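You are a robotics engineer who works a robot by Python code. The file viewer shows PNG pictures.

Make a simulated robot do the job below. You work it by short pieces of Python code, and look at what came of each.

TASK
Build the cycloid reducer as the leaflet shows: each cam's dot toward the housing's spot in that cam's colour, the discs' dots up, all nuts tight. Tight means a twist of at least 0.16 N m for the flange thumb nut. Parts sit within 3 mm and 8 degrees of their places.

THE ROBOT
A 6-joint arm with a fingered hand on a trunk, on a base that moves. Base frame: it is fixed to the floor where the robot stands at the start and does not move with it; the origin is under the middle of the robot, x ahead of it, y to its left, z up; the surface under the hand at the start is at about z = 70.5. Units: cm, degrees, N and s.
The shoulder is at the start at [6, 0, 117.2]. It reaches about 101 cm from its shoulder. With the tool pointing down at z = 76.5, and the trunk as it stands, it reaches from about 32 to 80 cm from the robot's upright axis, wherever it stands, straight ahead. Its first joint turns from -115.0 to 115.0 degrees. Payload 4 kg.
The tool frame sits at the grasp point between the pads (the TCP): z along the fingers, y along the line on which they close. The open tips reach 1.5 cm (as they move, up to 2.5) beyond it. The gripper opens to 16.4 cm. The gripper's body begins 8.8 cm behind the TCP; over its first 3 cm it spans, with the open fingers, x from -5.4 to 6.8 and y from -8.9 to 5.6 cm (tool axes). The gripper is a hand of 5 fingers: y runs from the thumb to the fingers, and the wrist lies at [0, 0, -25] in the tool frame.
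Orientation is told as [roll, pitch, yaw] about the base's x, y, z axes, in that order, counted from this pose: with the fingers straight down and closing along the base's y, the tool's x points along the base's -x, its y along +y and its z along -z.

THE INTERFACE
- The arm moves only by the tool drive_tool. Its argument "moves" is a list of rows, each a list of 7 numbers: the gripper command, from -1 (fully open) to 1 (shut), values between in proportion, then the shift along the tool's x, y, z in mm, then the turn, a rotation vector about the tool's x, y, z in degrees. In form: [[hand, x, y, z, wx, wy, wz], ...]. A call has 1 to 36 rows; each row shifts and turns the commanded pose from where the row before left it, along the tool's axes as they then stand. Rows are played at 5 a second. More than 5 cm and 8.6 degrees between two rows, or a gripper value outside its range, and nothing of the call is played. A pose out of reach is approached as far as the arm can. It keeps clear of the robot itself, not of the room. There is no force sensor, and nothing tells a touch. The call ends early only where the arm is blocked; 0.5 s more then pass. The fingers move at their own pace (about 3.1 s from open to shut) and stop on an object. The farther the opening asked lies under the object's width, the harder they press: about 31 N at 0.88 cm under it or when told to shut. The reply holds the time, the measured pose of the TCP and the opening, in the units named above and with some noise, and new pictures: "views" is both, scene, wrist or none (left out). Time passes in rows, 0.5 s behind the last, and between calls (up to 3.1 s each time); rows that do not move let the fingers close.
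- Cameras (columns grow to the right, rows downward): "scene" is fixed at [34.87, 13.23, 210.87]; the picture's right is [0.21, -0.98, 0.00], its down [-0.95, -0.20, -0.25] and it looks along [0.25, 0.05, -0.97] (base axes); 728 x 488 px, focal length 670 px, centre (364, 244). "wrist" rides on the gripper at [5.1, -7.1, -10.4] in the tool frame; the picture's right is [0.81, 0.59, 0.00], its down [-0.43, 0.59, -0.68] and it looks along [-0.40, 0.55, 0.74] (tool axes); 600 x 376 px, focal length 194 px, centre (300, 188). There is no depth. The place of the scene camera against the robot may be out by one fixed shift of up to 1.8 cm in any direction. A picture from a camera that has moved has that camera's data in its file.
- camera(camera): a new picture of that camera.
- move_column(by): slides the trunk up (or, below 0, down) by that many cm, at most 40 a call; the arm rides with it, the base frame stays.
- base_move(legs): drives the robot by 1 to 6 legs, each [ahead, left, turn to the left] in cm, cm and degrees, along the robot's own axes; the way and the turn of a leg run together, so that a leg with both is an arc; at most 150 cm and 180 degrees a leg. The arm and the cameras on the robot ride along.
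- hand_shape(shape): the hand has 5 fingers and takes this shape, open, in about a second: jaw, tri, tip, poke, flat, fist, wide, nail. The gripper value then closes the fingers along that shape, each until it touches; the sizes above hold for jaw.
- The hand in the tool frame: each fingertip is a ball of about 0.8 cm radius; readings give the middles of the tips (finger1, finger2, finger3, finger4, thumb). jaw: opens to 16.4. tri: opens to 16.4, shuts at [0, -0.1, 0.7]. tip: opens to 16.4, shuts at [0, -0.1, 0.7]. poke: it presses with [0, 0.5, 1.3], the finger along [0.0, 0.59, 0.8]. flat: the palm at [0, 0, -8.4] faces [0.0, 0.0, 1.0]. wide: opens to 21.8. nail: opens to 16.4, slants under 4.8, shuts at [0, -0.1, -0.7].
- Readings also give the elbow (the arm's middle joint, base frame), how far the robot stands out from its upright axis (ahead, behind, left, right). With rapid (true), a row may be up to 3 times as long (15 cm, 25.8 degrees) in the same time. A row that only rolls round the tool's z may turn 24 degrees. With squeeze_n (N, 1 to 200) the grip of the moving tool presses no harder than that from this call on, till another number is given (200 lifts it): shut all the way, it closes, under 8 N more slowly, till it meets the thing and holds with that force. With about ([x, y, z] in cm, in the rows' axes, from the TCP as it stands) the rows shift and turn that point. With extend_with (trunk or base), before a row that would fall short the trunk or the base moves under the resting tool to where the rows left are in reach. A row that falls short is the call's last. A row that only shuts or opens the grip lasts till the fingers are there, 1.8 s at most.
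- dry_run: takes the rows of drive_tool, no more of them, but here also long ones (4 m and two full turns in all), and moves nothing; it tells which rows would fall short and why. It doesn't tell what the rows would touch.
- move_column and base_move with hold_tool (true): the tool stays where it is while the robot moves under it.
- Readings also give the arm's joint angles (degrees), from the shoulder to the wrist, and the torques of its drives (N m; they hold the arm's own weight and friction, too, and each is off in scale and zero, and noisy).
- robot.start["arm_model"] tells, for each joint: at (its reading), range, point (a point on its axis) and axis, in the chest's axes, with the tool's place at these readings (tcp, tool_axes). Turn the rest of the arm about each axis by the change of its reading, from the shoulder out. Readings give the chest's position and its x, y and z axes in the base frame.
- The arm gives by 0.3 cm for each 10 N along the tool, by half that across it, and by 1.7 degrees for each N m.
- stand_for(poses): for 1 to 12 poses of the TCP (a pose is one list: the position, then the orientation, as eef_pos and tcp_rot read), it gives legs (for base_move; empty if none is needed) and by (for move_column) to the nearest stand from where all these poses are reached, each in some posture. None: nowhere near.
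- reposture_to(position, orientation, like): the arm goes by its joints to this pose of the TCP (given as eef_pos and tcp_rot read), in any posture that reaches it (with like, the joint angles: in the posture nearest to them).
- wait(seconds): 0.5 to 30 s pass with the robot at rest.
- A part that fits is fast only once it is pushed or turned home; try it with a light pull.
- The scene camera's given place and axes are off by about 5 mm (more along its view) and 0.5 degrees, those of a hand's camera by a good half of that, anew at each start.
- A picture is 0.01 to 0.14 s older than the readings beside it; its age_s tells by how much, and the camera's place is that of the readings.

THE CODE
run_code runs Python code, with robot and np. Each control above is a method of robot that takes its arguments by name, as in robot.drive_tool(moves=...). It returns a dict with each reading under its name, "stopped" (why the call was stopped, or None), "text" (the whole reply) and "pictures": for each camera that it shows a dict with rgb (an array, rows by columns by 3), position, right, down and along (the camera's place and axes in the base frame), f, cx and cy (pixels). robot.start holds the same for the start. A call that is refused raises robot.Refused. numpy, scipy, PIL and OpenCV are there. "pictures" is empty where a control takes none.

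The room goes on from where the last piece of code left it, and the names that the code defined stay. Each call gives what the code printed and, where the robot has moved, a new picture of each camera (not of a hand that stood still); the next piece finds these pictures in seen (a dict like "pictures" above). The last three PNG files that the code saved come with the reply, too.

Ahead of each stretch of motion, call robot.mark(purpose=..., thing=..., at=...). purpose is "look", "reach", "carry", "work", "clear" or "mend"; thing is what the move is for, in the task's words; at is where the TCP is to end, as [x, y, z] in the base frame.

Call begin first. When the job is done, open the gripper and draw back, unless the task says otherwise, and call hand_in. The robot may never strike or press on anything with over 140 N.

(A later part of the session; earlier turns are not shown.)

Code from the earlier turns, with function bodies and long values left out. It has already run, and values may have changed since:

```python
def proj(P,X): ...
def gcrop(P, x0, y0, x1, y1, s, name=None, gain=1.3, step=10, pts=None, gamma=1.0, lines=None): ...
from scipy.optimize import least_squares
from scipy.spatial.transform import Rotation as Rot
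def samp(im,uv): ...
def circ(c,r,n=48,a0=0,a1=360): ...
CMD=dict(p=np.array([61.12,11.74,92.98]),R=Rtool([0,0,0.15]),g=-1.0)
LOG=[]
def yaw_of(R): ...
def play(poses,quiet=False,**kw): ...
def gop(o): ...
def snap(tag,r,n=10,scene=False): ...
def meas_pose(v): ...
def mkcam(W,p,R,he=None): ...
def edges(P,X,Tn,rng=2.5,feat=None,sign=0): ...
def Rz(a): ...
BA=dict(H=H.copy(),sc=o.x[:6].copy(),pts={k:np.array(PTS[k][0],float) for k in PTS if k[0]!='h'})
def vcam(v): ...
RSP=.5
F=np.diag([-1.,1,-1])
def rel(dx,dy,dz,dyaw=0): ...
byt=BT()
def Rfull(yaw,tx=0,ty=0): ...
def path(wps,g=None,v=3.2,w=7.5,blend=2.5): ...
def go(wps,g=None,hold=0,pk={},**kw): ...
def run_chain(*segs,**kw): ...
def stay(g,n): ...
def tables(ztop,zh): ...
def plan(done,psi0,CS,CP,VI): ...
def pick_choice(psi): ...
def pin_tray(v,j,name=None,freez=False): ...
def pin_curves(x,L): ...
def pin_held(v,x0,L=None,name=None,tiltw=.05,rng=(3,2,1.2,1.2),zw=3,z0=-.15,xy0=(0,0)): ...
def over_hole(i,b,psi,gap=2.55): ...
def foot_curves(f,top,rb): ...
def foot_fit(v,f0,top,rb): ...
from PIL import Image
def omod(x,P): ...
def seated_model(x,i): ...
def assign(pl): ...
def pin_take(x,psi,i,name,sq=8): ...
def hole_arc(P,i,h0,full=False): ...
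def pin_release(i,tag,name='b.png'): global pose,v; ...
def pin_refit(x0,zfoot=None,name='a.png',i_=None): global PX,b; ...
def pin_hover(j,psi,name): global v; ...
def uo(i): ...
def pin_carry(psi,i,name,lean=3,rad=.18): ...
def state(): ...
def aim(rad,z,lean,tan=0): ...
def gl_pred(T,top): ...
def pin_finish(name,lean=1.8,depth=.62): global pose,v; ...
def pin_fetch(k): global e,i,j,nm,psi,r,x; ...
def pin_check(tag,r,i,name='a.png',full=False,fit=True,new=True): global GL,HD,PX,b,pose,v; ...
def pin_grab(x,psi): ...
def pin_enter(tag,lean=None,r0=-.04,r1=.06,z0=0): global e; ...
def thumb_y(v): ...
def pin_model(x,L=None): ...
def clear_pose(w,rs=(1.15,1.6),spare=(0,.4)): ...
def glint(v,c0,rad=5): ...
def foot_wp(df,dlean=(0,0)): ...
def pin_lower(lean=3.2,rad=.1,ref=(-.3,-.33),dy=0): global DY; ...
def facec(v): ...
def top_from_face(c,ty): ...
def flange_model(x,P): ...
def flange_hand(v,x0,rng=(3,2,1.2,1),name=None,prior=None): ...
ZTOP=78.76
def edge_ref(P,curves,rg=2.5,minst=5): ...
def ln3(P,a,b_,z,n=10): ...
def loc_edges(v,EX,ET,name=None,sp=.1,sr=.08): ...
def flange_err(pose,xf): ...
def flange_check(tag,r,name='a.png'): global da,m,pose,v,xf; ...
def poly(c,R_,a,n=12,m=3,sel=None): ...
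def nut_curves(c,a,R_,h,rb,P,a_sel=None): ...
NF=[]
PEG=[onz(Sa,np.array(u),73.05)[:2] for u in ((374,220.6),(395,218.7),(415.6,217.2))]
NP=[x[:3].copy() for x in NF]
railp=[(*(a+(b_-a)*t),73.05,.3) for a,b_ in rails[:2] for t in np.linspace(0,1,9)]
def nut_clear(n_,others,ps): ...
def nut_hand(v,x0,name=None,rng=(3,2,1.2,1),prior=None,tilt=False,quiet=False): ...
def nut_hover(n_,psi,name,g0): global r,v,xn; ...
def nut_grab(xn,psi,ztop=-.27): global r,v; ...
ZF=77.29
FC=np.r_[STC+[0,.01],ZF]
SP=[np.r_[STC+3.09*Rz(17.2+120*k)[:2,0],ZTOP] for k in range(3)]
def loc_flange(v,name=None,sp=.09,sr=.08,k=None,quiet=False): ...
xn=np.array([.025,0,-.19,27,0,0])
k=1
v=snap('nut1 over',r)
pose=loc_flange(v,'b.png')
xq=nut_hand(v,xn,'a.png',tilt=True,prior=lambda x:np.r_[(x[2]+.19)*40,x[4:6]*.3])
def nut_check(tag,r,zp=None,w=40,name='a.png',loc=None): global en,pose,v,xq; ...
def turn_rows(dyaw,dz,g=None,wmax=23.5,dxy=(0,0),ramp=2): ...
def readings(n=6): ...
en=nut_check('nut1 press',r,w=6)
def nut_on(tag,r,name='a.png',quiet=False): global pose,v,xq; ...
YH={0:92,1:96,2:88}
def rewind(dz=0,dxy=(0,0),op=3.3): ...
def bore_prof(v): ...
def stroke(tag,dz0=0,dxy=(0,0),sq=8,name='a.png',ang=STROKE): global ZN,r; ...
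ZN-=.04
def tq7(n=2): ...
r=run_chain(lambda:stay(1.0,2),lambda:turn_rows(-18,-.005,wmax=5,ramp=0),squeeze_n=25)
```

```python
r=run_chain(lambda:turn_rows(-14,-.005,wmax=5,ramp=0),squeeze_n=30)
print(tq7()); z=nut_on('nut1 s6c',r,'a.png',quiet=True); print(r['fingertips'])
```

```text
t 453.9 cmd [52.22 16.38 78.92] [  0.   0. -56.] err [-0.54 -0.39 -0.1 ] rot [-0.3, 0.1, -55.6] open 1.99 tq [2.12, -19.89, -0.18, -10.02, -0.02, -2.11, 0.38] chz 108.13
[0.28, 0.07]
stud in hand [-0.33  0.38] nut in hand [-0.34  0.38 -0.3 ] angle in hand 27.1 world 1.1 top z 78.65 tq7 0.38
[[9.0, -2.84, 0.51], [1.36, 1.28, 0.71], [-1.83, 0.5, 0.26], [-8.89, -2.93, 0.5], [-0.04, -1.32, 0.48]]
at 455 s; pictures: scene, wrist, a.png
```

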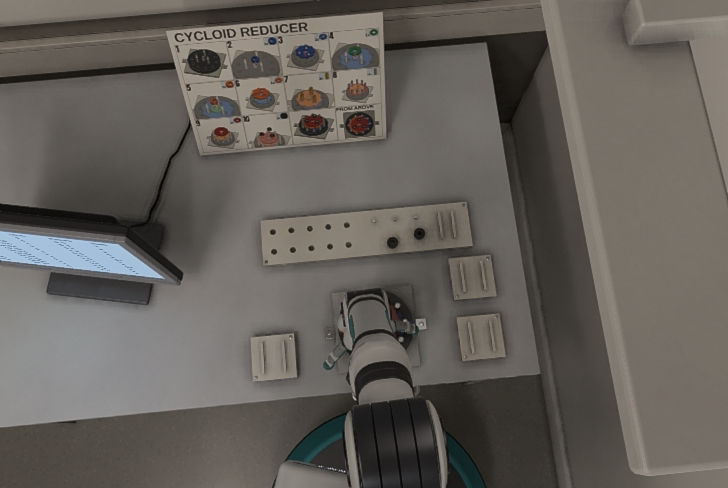

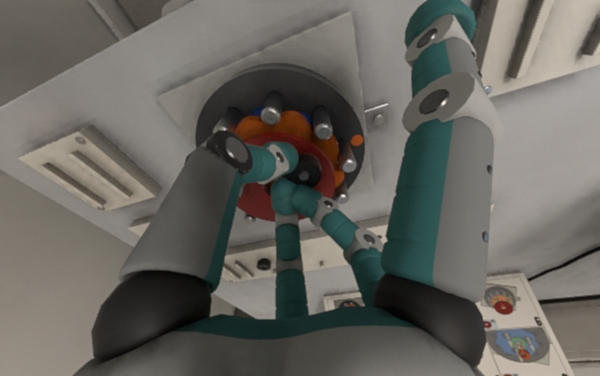

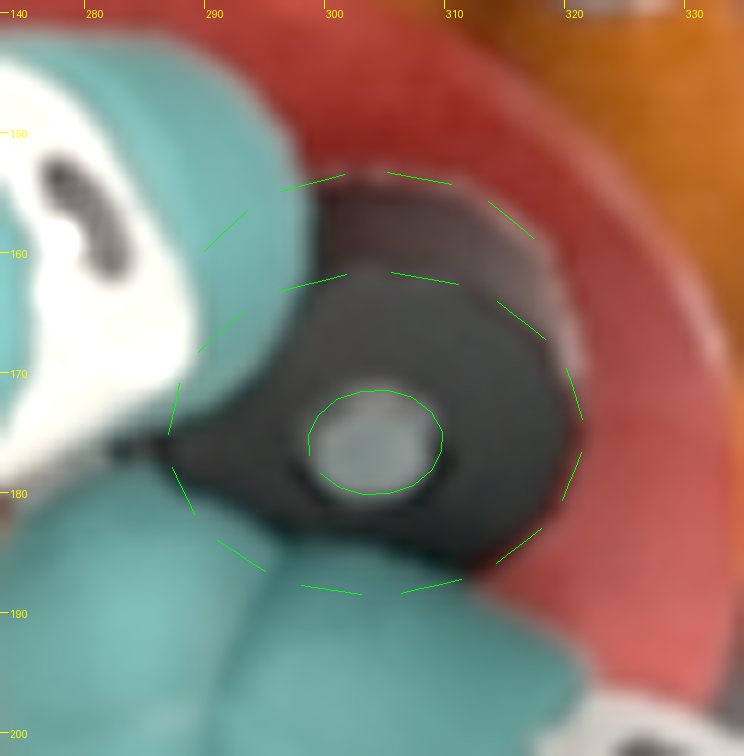

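```python
robot.mark(purpose='mend',thing='thumb nut 1',at=[SP[k][0],SP[k][1],79.0])
r=play([(CMD['p'],CMD['R'],gop(3.5))]*3)
z=nut_on('nut1 open',r,'a.png'); print(r['fingertips'])
I=Image.new('RGB',(1800,1100))
for q,t in enumerate(['nut1 s5','nut1 s6a','nut1 s6b','nut1 s6c','nut1 open']):
    w=byt[t]; P=vcam(w); g=np.linspace(-2,2,440); XX,YY=np.meshgrid(g,-g); X=np.stack([SP[1][0]+XX,SP[1][1]+YY,0*XX+78.69],-1).reshape(-1,3)
    im=samp(P['rgbf'],proj(P,X)).reshape(440,440,3); I.paste(Image.fromarray((255*np.clip(im*2.6/255,0,1)**.7).astype(np.uint8)),(450*(q%4),450*(q//4)))
I.save('b.png')
```

```text
t 456.9 cmd [52.22 16.38 78.92] [  0.   0. -56.] err [-0.21 -0.34  0.02] rot [-0.3, 0.0, -56.4] open 3.54 tq [1.04, -16.39, -0.08, -5.42, -0.01, 0.02, 0.05] chz 108.12
loc nut1 open d [-0.09  0.02  0.06] n 57 med 0.17 pos [51.99 16.   79.05] rot [ -0.29  -0.02 -56.37] off [-0.23 -0.37  0.12]
stud in hand [-0.04 -0.03] nut in hand [-0.04 -0.04 -0.26] angle in hand 29.7 world 3.3 top z 78.78 tq7 0.05
[[11.21, -3.59, -1.0], [1.48, 2.03, 0.72], [-1.54, 2.19, 0.69], [-11.27, -3.69, -1.15], [-0.01, -2.62, 0.61]]
at 457 s; pictures: scene, wrist, a.png, b.png
```

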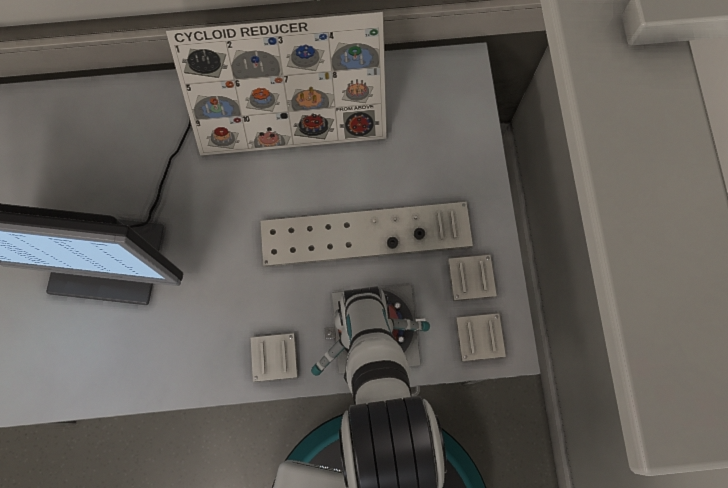

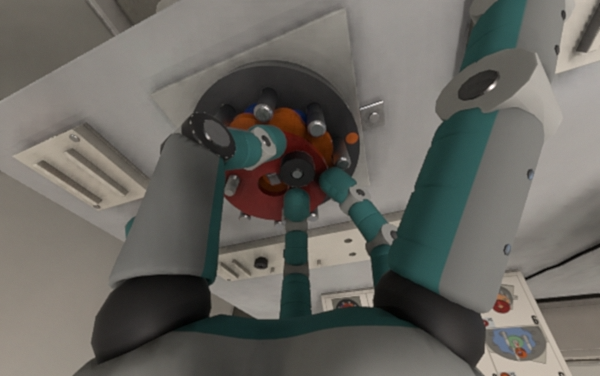

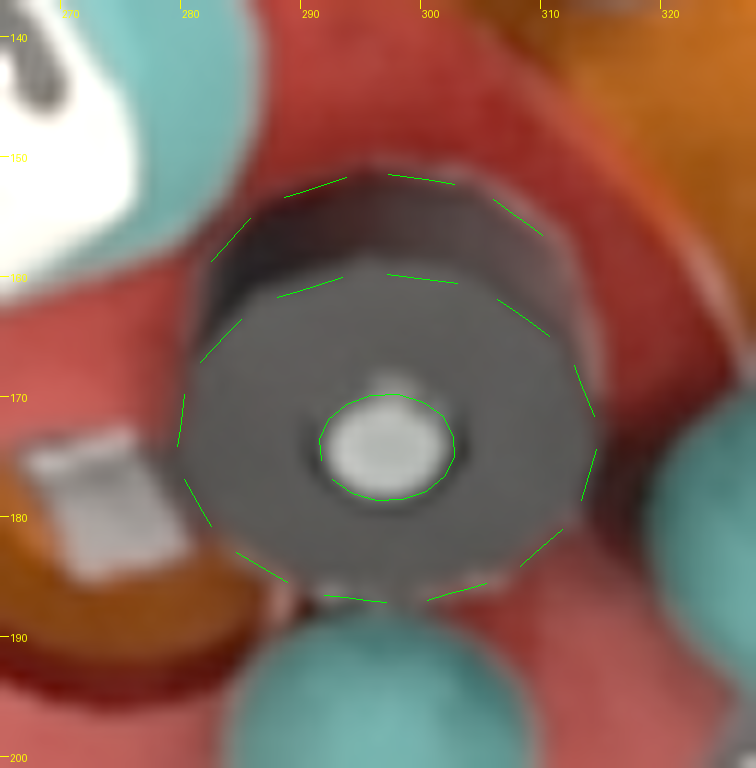

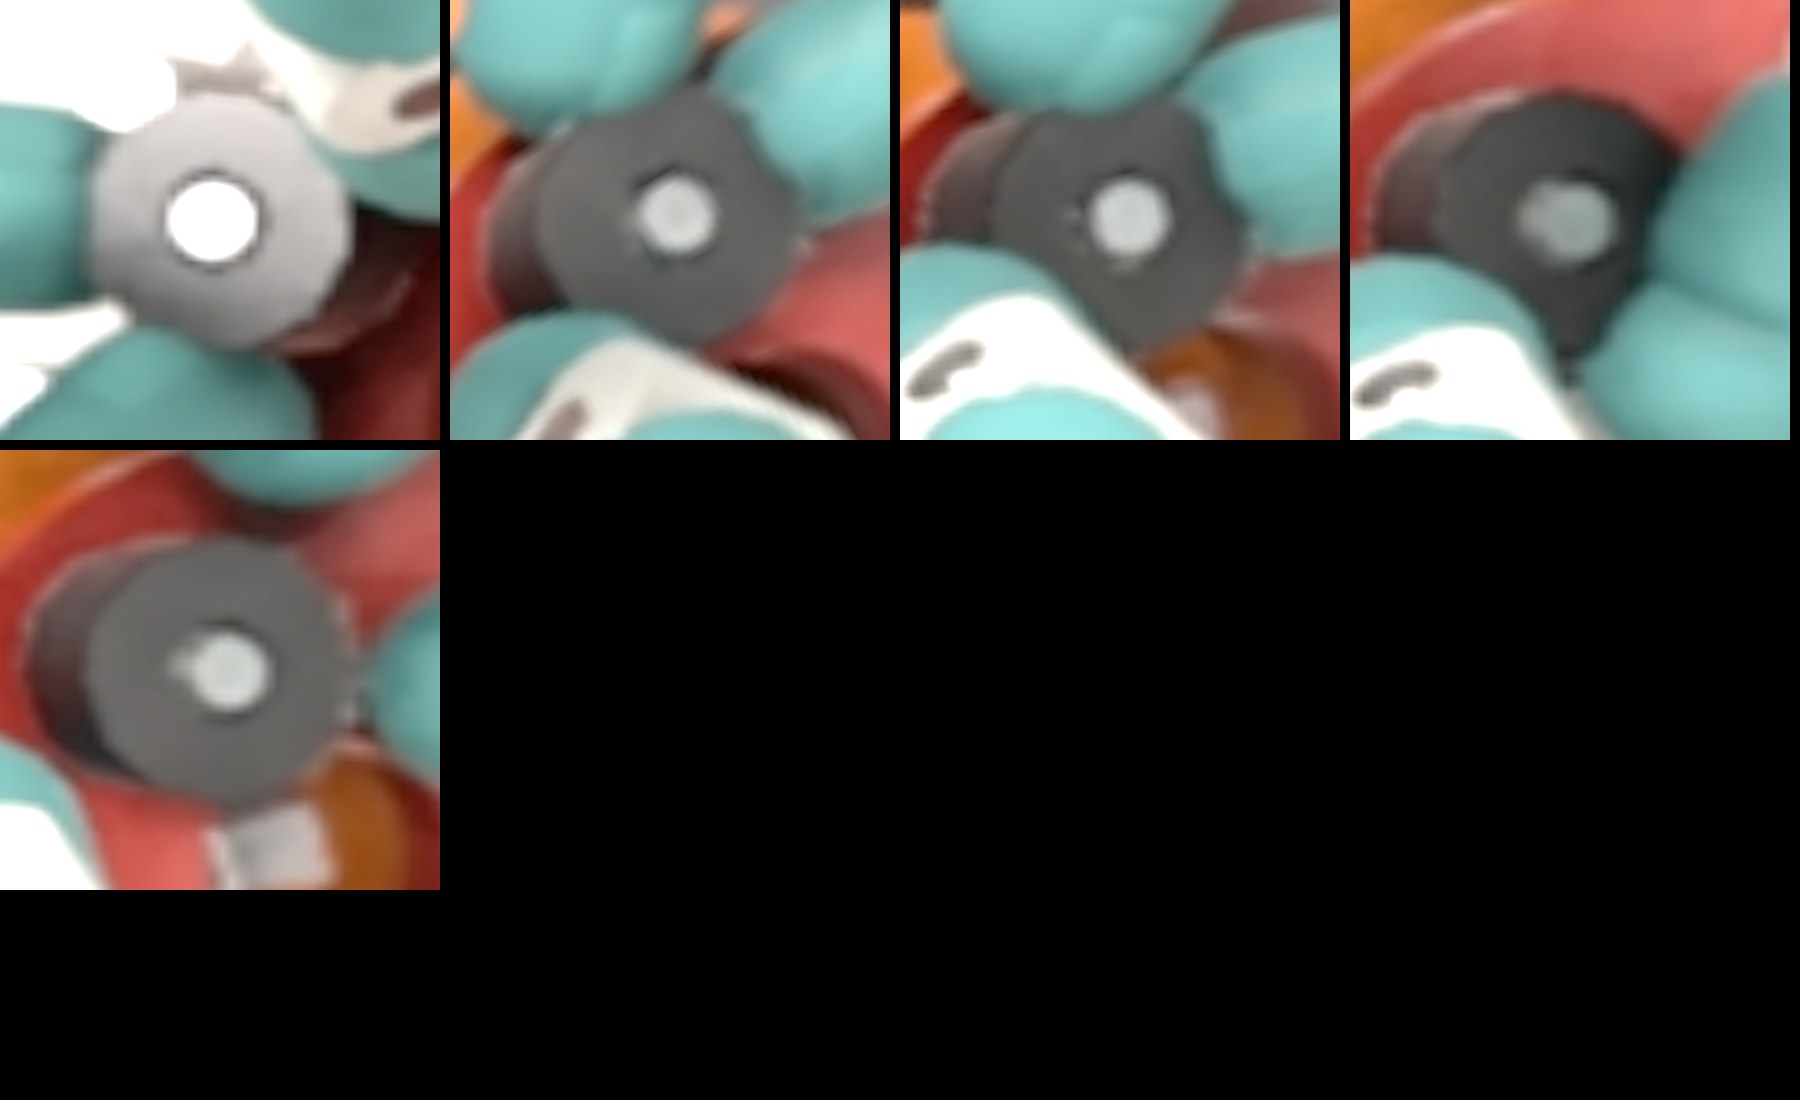

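```python
def clear5(tcp,psi,posts,rs):
    out=[]
    for r_ in rs:
        pts=np.array([(r_,-.65),(r_+1.35,1.4),(r_+3.6,4.3)])
        for ang in (54,126,198,270,342):
            for a,b_ in zip(pts[:-1],pts[1:]):
                for t in np.linspace(0,1,6): q=a+(b_-a)*t; out.append([q[0]*np.cos(np.radians(ang+psi)),q[0]*np.sin(np.radians(ang+psi)),q[1]])
    X=np.array(out)+tcp
    return min((np.hypot(np.maximum(np.hypot(X[:,0]-x_,X[:,1]-y_)-rad,0),np.maximum(X[:,2]-zt,0))-1).min() for x_,y_,zt,rad in posts)
for n_,oth in ((1,[2]),(2,[])):
    posts=[(*NP[q][:2],73.63,1.22) for q in oth]+[(*p_,73.2,.35) for p_ in PEG]+railp
    print(n_,[(ps,round(float(clear5(np.r_[NP[n_][:2],73.9],ps,posts,(1.9,2.6))),1)) for ps in range(0,85,8)])
print('on flange',[(rr,round(float(min(clear5(np.r_[SP[2][:2],78.93],ps,[(*SP[1][:2],78.7,1.22)],(rr,)) for ps in range(0,72,4))),2)) for rr in (2,2.3,2.45,2.6)])
```

```text
1 [(0, 1.6), (8, 1.2), (16, 0.9), (24, 0.8), (32, 0.7), (40, 0.8), (48, 1.0), (56, 1.3), (64, 1.7), (72, 1.6), (80, 1.2)]
2 [(0, 0.7), (8, 0.8), (16, 0.4), (24, 0.1), (32, -0.2), (40, -0.3), (48, -0.2), (56, 0.0), (64, 0.3), (72, 0.7), (80, 0.8)]
on flange [(2, 0.55), (2.3, 0.31), (2.45, 0.19), (2.6, 0.07)]
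at 457 s; pictures: none, as the robot has not moved
```

```python
robot.mark(purpose='clear',thing='thumb nut 1',at=[SP[k][0],SP[k][1],81.6])
r=go([rel(0,0,81.6-CMD['p'][2])],pk=dict(v=1.5),quiet=True)
robot.mark(purpose='reach',thing='thumb nut 2',at=[NP[1][0],NP[1][1],73.9])
r=robot.hand_shape(shape='jaw'); CMD['g']=-1.0; print(r['fingertips'],r['opening'])
def nut_hover(n_,psi,name,g0):
    global v,r,xn
    robot.mark(purpose='reach',thing=name,at=[NP[n_][0],NP[n_][1],73.9]); c=NP[n_]-[-.37,-.33,0]
    r=go(([rel(0,0,81.2-CMD['p'][2])] if CMD['p'][2]<81 else [])+[(c[0],c[1],80.5,psi,0,0),(c[0],c[1],75.7,psi,0,0)],g=gop(3.6),hold=2,pk=dict(v=2.2,w=8,blend=1.5))
    v=snap(name+' hover',r); p,R=meas_pose(v); x0=(R@F).T@(NP[n_]-p); print(x0,r['fingertips'])
    xn=nut_hand(v,np.r_[x0,(NF[n_][3]-psi)%30],'a.png',prior=lambda x:[(x[2]-x0[2])*8])
nut_hover(1,66,'thumb nut 2',16.4)
```

```text
[[8.73, -2.82, 0.59], [5.21, 7.17, 0.77], [-5.22, 7.2, 0.67], [-8.76, -2.79, 0.57], [0.02, -8.88, 0.69]] 15.69
t 463.5 cmd [72.97 14.34 75.7 ] [ 0.  0. 66.] err [-0.38 -0.46 -0.2 ] rot [0.2, 0.5, 65.7] open 3.63 tq [1.43, -25.64, 0.49, -6.81, -0.05, -0.2, 0.14] chz 108.19
[ 0.12  0.13 -1.9 ] [[2.42, -0.78, 0.61], [1.5, 2.12, 0.77], [-1.49, 2.16, 0.63], [-2.46, -0.77, 0.59], [0.07, -2.61, 0.67]]
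fit [0.116, 0.151, -1.953, 6.325] n 71 med 0.21 inl 0.83
at 464 s; pictures: scene, wrist, a.png
```

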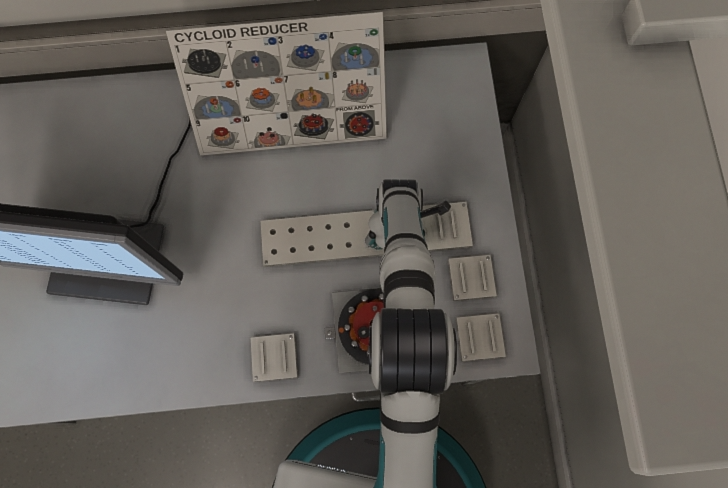

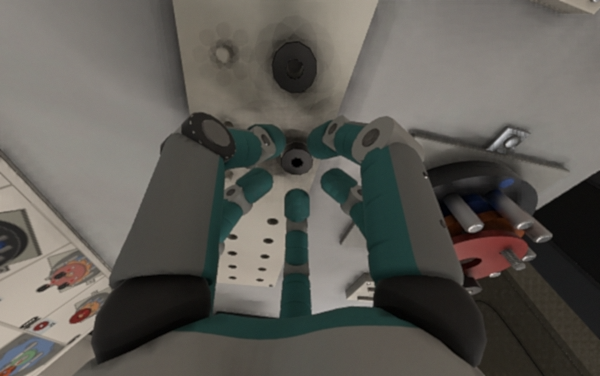

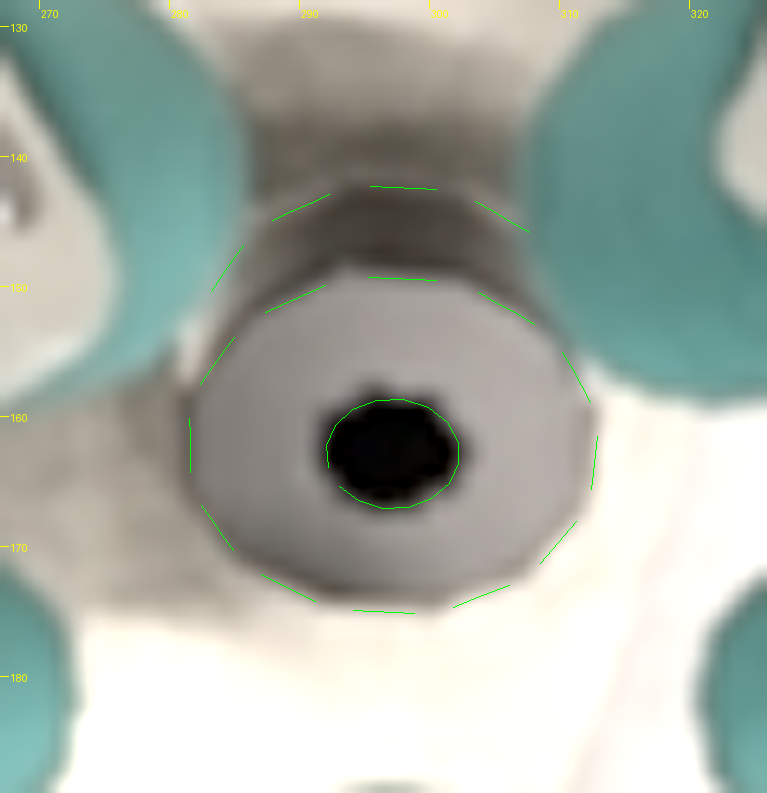

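```python
def nut_grab(xn,psi,zc=73.85):
    global v,r
    d=Rz(psi)@xn[:3]
    r=run_chain(lambda:path([rel(d[0],d[1],-.5),rel(d[0],d[1],zc-CMD['p'][2])],v=.8,blend=.3),lambda:stay(CMD['g'],1),lambda:stay(1.0,1),lambda:path([rel(0,0,2.2)],v=1.0),squeeze_n=12)
    v=snap('nut lift',r); print(r['fingertips'])
    return nut_hand(v,np.r_[0,0,-.25,xn[3],0,0],'a.png',tilt=True,prior=lambda x:np.r_[(x[2]+.25)*8,x[:2]*8,x[4:6]*.3])
xn=nut_grab(xn,66)
```

```text
t 467.0 cmd [72.88 14.5  76.05] [ 0.  0. 66.] err [-0.34 -0.44 -0.13] rot [0.2, 0.5, 65.7] open 1.68 tq [1.13, -24.98, 0.19, -6.76, -0.12, 0.01, 0.08] chz 108.19
[[1.75, -0.65, 0.74], [1.04, 1.34, 0.77], [-0.88, 1.41, 0.68], [-1.53, -0.47, 0.57], [0.02, -1.57, 0.69]]
fit [-0.043, 0.146, -0.27, 6.264, -0.195, -1.485] n 60 med 0.23 inl 0.75
at 467 s; pictures: scene, wrist, a.png
```

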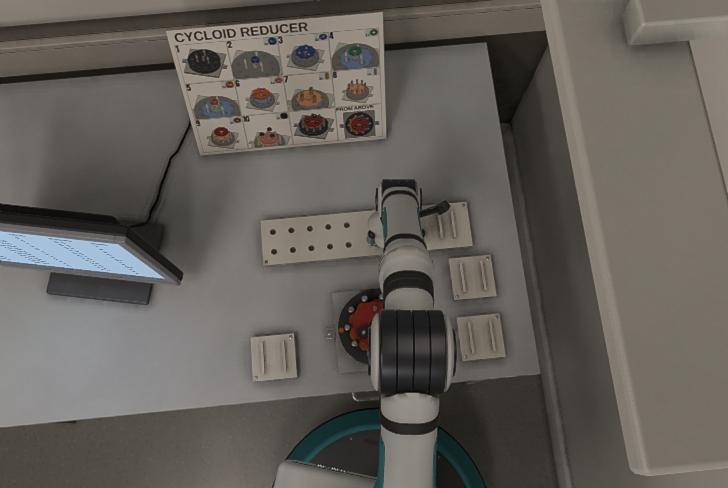

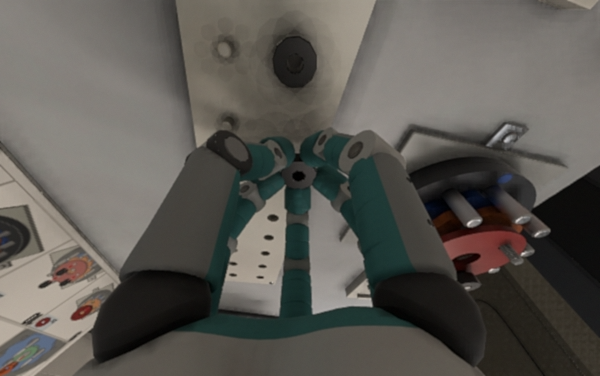

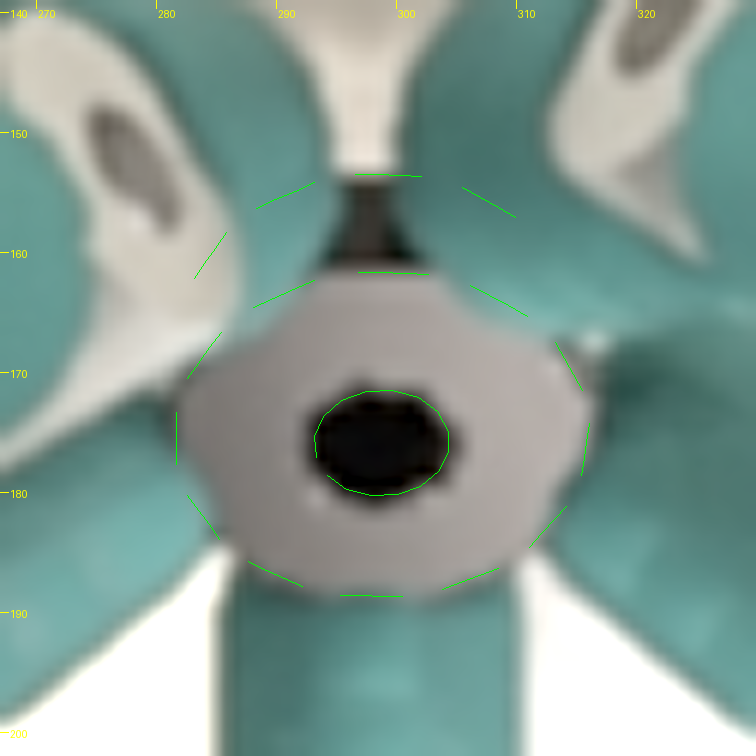

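```python
def nut_carry(name,xn):
    global v,pose,xq,r,en
    Y0=YH[k]; t=SP[k]+[0,0,1.38+.3]-Rz(Y0)@xn[:3]-[-.31,-.33,.1]
    robot.mark(purpose='carry',thing=name,at=[SP[k][0],SP[k][1],79.4])
    r=go([rel(0,0,81.6-CMD['p'][2],3),(t[0],t[1],81.6,Y0),(*t,Y0)],hold=2,pk=dict(v=2.4,blend=1.6)); xq=xn.copy(); print(r['joint angles'])
    en=nut_check(name+' over',r,zp=xn[2],loc='b.png')
k=2; nut_carry('thumb nut 2',np.array([-.08,.09,-.19,6.3,0,0]))
```

```text
t 470.2 cmd [53.93 11.32 80.53] [ 0.  0. 88.] err [-0.41 -0.32 -0.08] rot [0.3, 0.0, 88.0] open 1.68 tq [1.75, -15.96, 0.13, -5.54, -0.06, -0.18, 0.12] chz 108.19
[-11.5, 21.2, 0.0, 131.3, 0.0, 27.6, -166.3]
loc thumb nut 2 over d [ 0.01 -0.02  0.03] n 24 med 0.07 pos [53.57 10.88 80.5 ] rot [ 0.27  0.06 87.97] off [-0.36 -0.44 -0.03]
fit [-0.011, 0.116, -0.19, 13.895, 0.318, 0.818] n 52 med 0.21 inl 0.71
nut bottom - stud top [-0.08 -0.04  0.17]
at 470 s; pictures: scene, wrist, b.png, a.png
```

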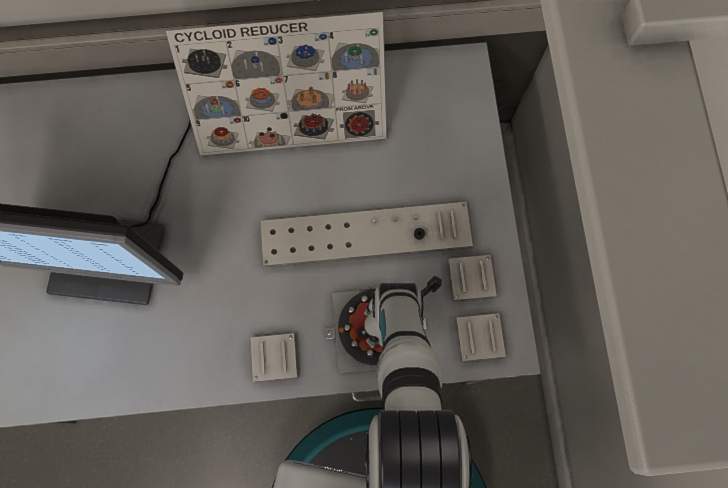

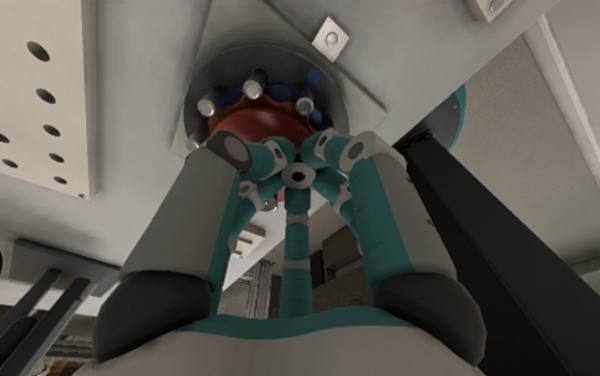

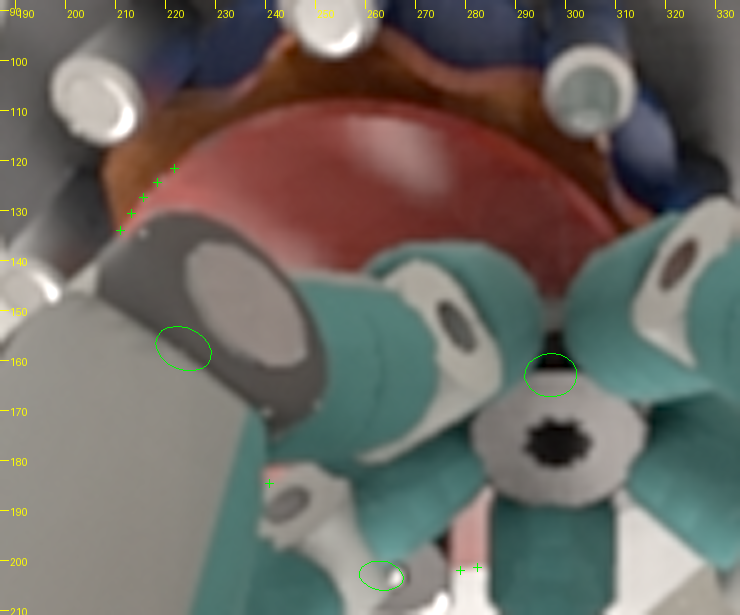

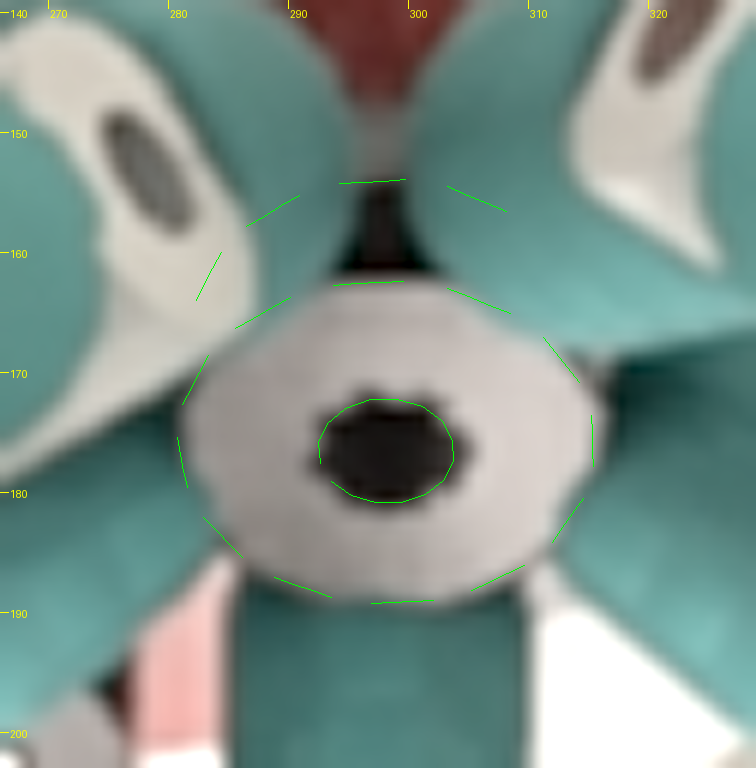

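```python
r=go([rel(.06,.03,-.12),rel(.06,.03,-.72)],hold=1,pk=dict(v=.1,blend=.04)); en=nut_check('nut2 on',r)
```

```text
t 472.4 cmd [53.99 11.35 79.81] [ 0.  0. 88.] err [-0.36 -0.32 -0.05] rot [0.2, 0.0, 88.0] open 1.7 tq [1.36, -16.52, -0.13, -5.71, 0.02, -0.3, 0.11] chz 108.19
loc nut2 on d [-0.04 -0.01  0.01] n 19 med 0.11 pos [53.64 10.97 79.86] rot [ 0.17  0.09 87.98] off [-0.34 -0.38  0.05]
fit [0.014, 0.129, -0.19, 8.708, 0.322, 2.972] n 54 med 0.21 inl 0.74
nut bottom - stud top [-0.01  0.07 -0.47]
at 472 s; pictures: scene, wrist, a.png
```

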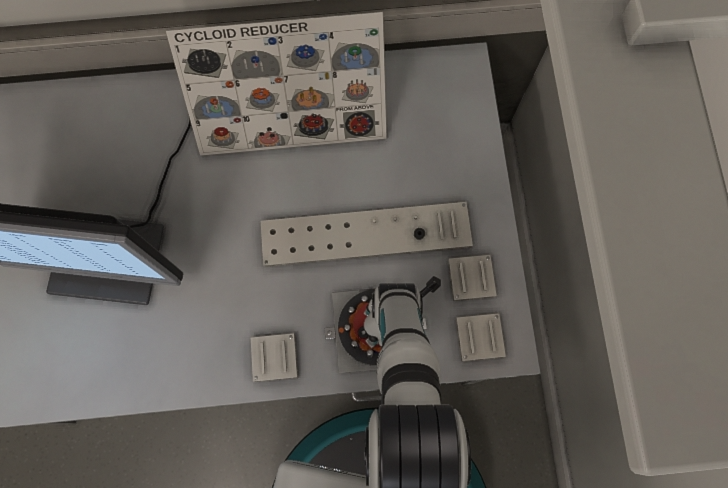

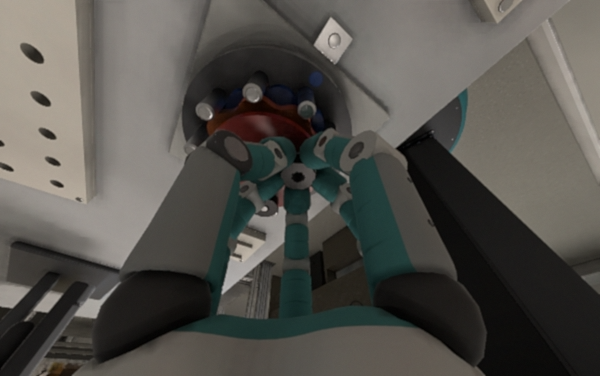

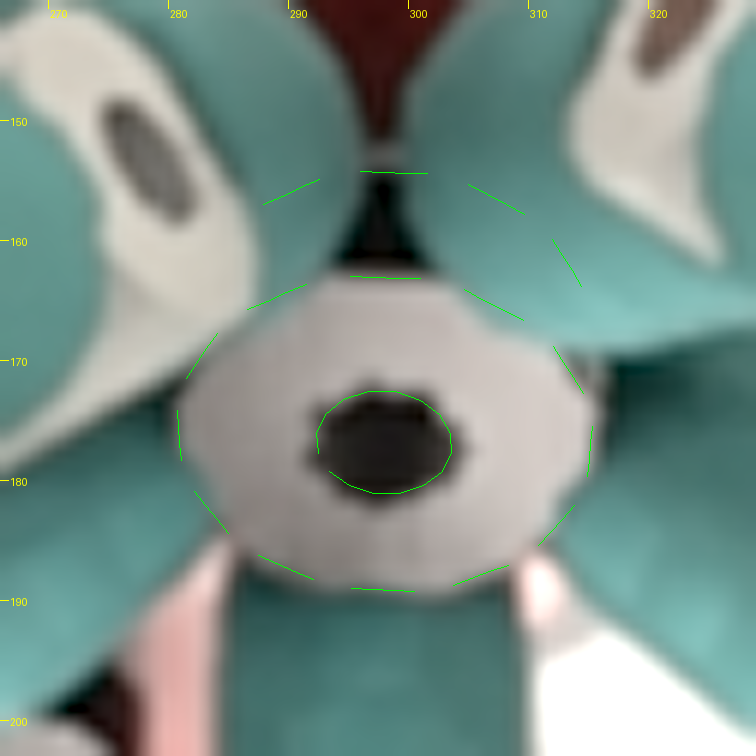

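```python
def turn_rows(dyaw,dz,g=None,wmax=23.5,dxy=(0,0),ramp=2,piv=(0,0)):
    n=int(np.ceil(abs(dyaw)/wmax+ramp-1e-6)); w=np.ones(n)
    for q in range(min(ramp,n//2)): w[q]=w[-1-q]=(q+1)/(ramp+1)
    s=np.cumsum(w)/w.sum(); p0,y0=CMD['p'].copy(),CMD['yaw']; g=CMD['g'] if g is None else g; pv=np.r_[piv,0]
    return [(p0+np.r_[dxy,dz]*t+Rz(y0)@pv-Rz(y0+dyaw*t)@pv,Rfull(y0+dyaw*t,*CMD['t']),g) for t in s],np.r_[y0+dyaw,CMD['t']]
robot.mark(purpose='work',thing='thumb nut 2',at=[SP[k][0],SP[k][1],78.9])
PV=np.array([0,.1])
r=run_chain(lambda:turn_rows(-150,-.3,wmax=18,piv=PV,dxy=(0,-.05))); ZN=79.37
z=nut_on('nut2 t1',r)
```

```text
t 475.1 cmd [53.8  11.25 79.51] [  0.   0. -62.] err [-0.37 -0.35  0.02] rot [-0.4, -0.1, -62.4] open 1.69 tq [0.96, -16.55, -0.12, -5.73, 0.12, -0.24, 0.04] chz 108.19
loc nut2 t1 d [ 0.02 -0.01  0.11] n 32 med 0.3 pos [53.56 10.86 79.64] rot [ -0.38  -0.1  -62.42] off [-0.24 -0.39  0.13]
stud in hand [-0.06 -0.  ] nut in hand [-0.05 -0.   -0.05] angle in hand 24.7 world 22.3 top z 79.59 tq7 0.04
at 475 s; pictures: scene, wrist, a.png
```

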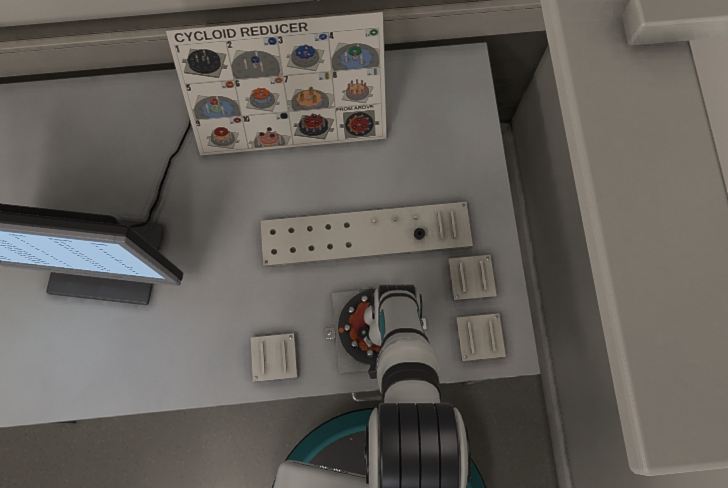

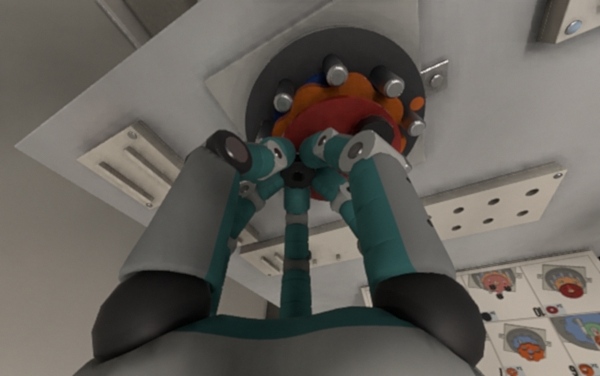

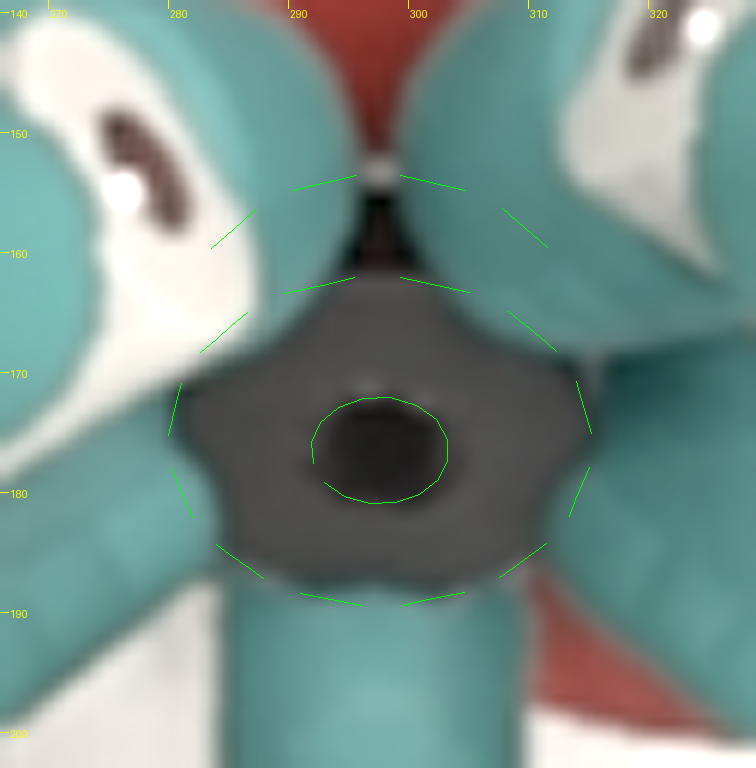

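```python
def loc_flange(v,name=None,sp=.08,sr=.08,k=None,quiet=False):
    p0,R0=meas_pose(v); cam=lambda x: mkcam(v['W'],p0+x[:3],Rot.from_rotvec(np.radians(x[3:6])).as_matrix()@R0); x=np.zeros(6)
    d=cam(x)['position']-FC; az=np.degrees(np.arctan2(d[1],d[0])); D=np.hypot(*d[:2]); al=np.degrees(np.arccos(min(4.6/D,1)))
    L=[circ(FC,4.6,60,az+al+8,az+352-al),circ(FC-[0,0,.6 if al>15 else 0],4.6,24,az-al,az+al+.1),circ(FC,1.26,30)]+[circ(BA['pts'][n],RSP,20) for n in ('ospot','bspot')]
    X=np.concatenate(L); Tn=np.concatenate([np.gradient(l,axis=0) for l in L]); nf=sum(len(l) for l in L[:3])
    for rg in (2.5,2,1.3,1.2):
        P=cam(x); u,nn,s=edges(P,X,Tn,rg); ok=(s>3)&(u[:,0]>4)&(u[:,1]>4)&(u[:,0]<595)&(u[:,1]<371)
        a,b_=samp(P['rgbf'],u+nn*2.2),samp(P['rgbf'],u-nn*2.2); red=lambda c:(c[:,0]>1.25*c[:,1])&(c[:,1]<1.25*c[:,2]+4); teal=lambda c:(c[:,1]>1.15*c[:,0])&(c[:,1]>.9*c[:,2])
        col=lambda c:np.ptp(c,axis=1)>.3*c.max(1)
        ok[:nf]&=(red(a)|red(b_))[:nf]; ok[nf:]&=(col(a)|col(b_))[nf:]; ok&=~(teal(a)|teal(b_))
        if al<15: ok[60:84]=False
        def ff(x):
            e=(((proj(cam(x),X)-u)*nn).sum(1)/.35)[ok]; return np.r_[np.sign(e)*np.sqrt(np.log1p(e*e)),x[:3]/sp,x[3:6]/sr]
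        x=least_squares(ff,x).x
    e=((proj(cam(x),X)-u)*nn).sum(1)[ok]; v['pose']=(p0+x[:3],Rot.from_rotvec(np.radians(x[3:6])).as_matrix()@R0)
    if not quiet: print('loc',v['tag'],'d',x[:3],'n',ok.sum(),'med',np.median(abs(e)).round(2),'pos',v['pose'][0],'rot',yaw_of(v['pose'][1]),'off',v['pose'][0]-v['cp'])
    if name:
        P=cam(x); uv=proj(P,circ(FC,7.6)); x0,y0=np.maximum(uv.min(0),0).astype(int); x1,y1=np.minimum(uv.max(0),[600,376]).astype(int)
        gcrop(P,x0,y0,x1,y1,5,name,1.6,gamma=.7,pts=proj(P,X[ok]),lines=[proj(P,circ(s_,.39,20,0,359)) for s_ in SP])
    return v['pose']
pose=loc_flange(v,'b.png')
I=Image.new('RGB',(1800,700))
for q,(t,kk) in enumerate((('nut1 touch2',1),('nut1 t1',1),('nut2 on',2),('nut2 t1',2))):
    w=byt[t]; loc_flange(w); P=vcam(w); I.paste(gcrop(P,280,138,317,192,12,None,2.4,gamma=.7,lines=[proj(P,circ(np.r_[SP[kk][:2],z_],r_,24,0,359)) for z_,r_ in ((ZF,.45),(ZTOP,.39))]),(450*q,0))
I.save('a.png')
```

```text
loc nut2 t1 d [ 0.02 -0.01  0.11] n 46 med 0.24 pos [53.55 10.86 79.64] rot [ -0.38  -0.1  -62.41] off [-0.24 -0.39  0.13]
loc nut1 touch2 d [-0.04 -0.05 -0.  ] n 88 med 0.25 pos [51.96 15.95 79.72] rot [ 0.28  0.36 87.75] off [-0.24 -0.36  0.08]
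loc nut1 t1 d [0.06 0.09 0.1 ] n 63 med 0.23 pos [51.94 16.05 79.65] rot [ -0.32   0.24 -19.88] off [-0.26 -0.26  0.17]
loc nut2 on d [-0.01 -0.01  0.01] n 40 med 0.1 pos [53.67 10.97 79.86] rot [ 0.23  0.09 87.89] off [-0.32 -0.38  0.05]
loc nut2 t1 d [ 0.02 -0.01  0.11] n 46 med 0.24 pos [53.55 10.86 79.64] rot [ -0.38  -0.1  -62.41] off [-0.24 -0.39  0.13]
at 475 s; pictures: b.png, a.png
```

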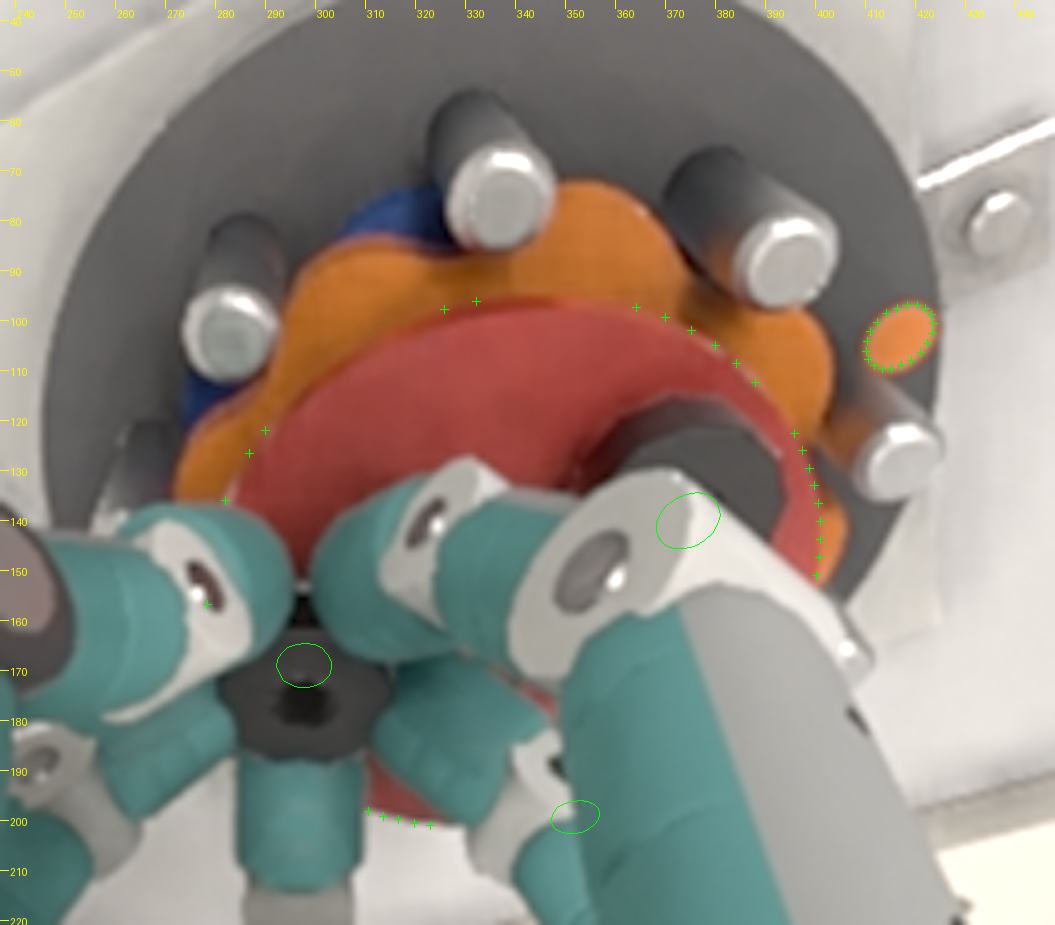

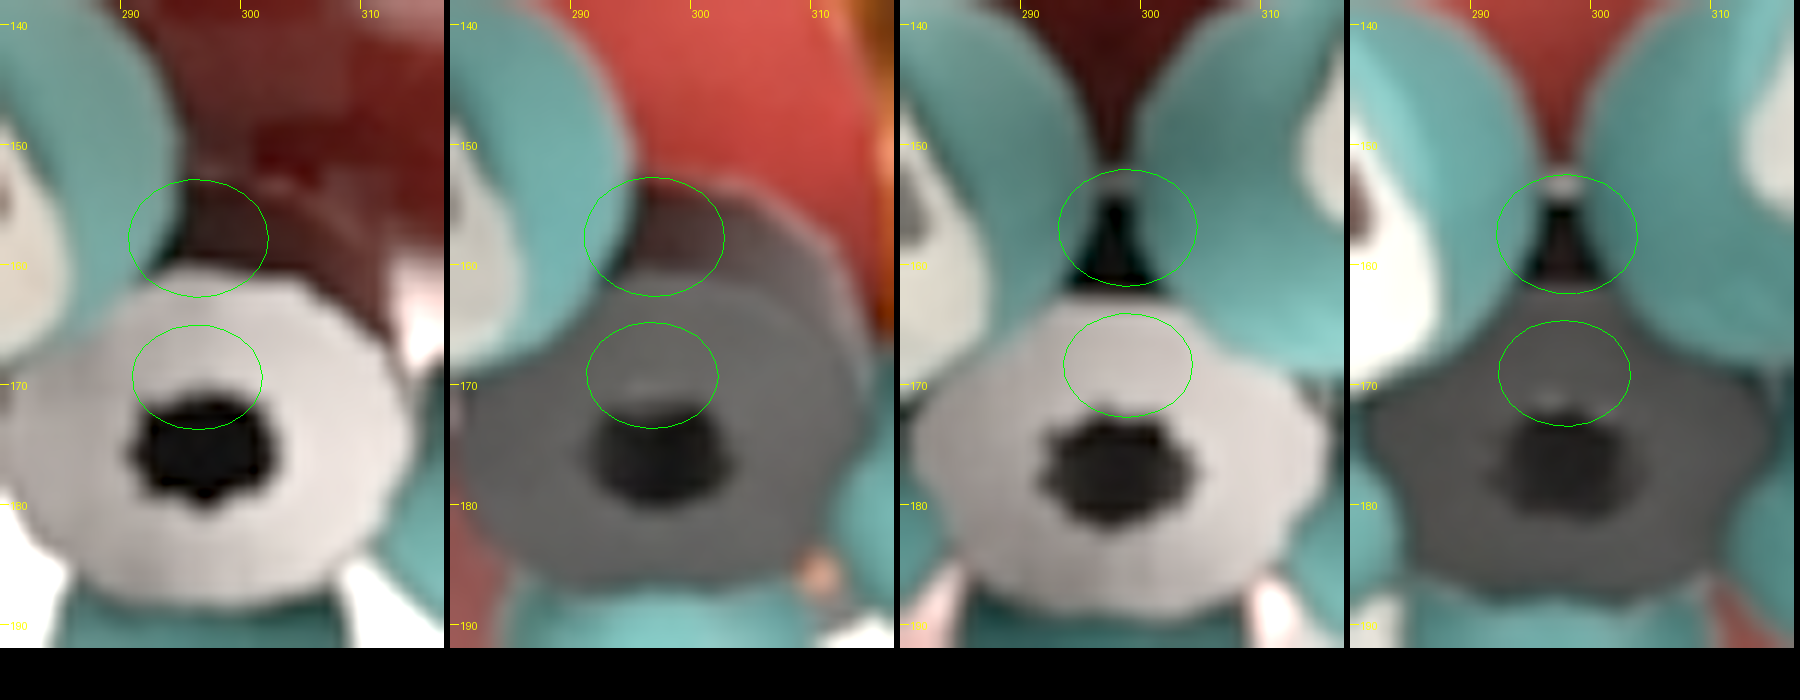

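```python
robot.mark(purpose='work',thing='thumb nut 2',at=[53.52,10.91,79.25])
r=run_chain(lambda:turn_rows(-180,-.32,piv=PV),squeeze_n=8)
ZN=79.2
z=nut_on('nut2 t2',r,'a.png'); print(bore_prof(v).round().astype(int).tolist()[5:22]); print(r['joint angles'], r['joint torques'], r['eef_pos'], r['fingertips'])
```

```text
t 477.5 cmd [53.98 11.35 79.19] [  0.   0. 118.] err [-0.44 -0.32 -0.02] rot [0.2, -0.2, 117.5] open 1.73 tq [1.85, -15.82, -0.2, -6.15, -0.04, -0.84, 0.1] chz 108.2
loc nut2 t2 d [-0.08  0.04 -0.04] n 48 med 0.15 pos [53.56 10.97 79.16] rot [  0.18  -0.09 117.51] off [-0.42 -0.38 -0.03]
stud in hand [-0.03  0.06] nut in hand [-0.04  0.06 -0.04] angle in hand 11.4 world 8.9 top z 79.12 tq7 0.1
[70, 69, 76, 100, 115, 114, 106, 83, 40, 6, 5, 11, 23, 44, 56, 57, 55]
[-11.6, 23.3, 0.0, 131.1, 0.3, 25.8, 163.9] [1.85, -15.82, -0.2, -6.15, -0.04, -0.84, 0.1] [53.54, 11.03, 79.17] [[1.7, -0.47, 0.58], [1.11, 1.53, 0.72], [-1.0, 1.42, 0.72], [-1.59, -0.52, 0.55], [0.02, -1.57, 0.69]]
at 477 s; pictures: scene, wrist, a.png
```

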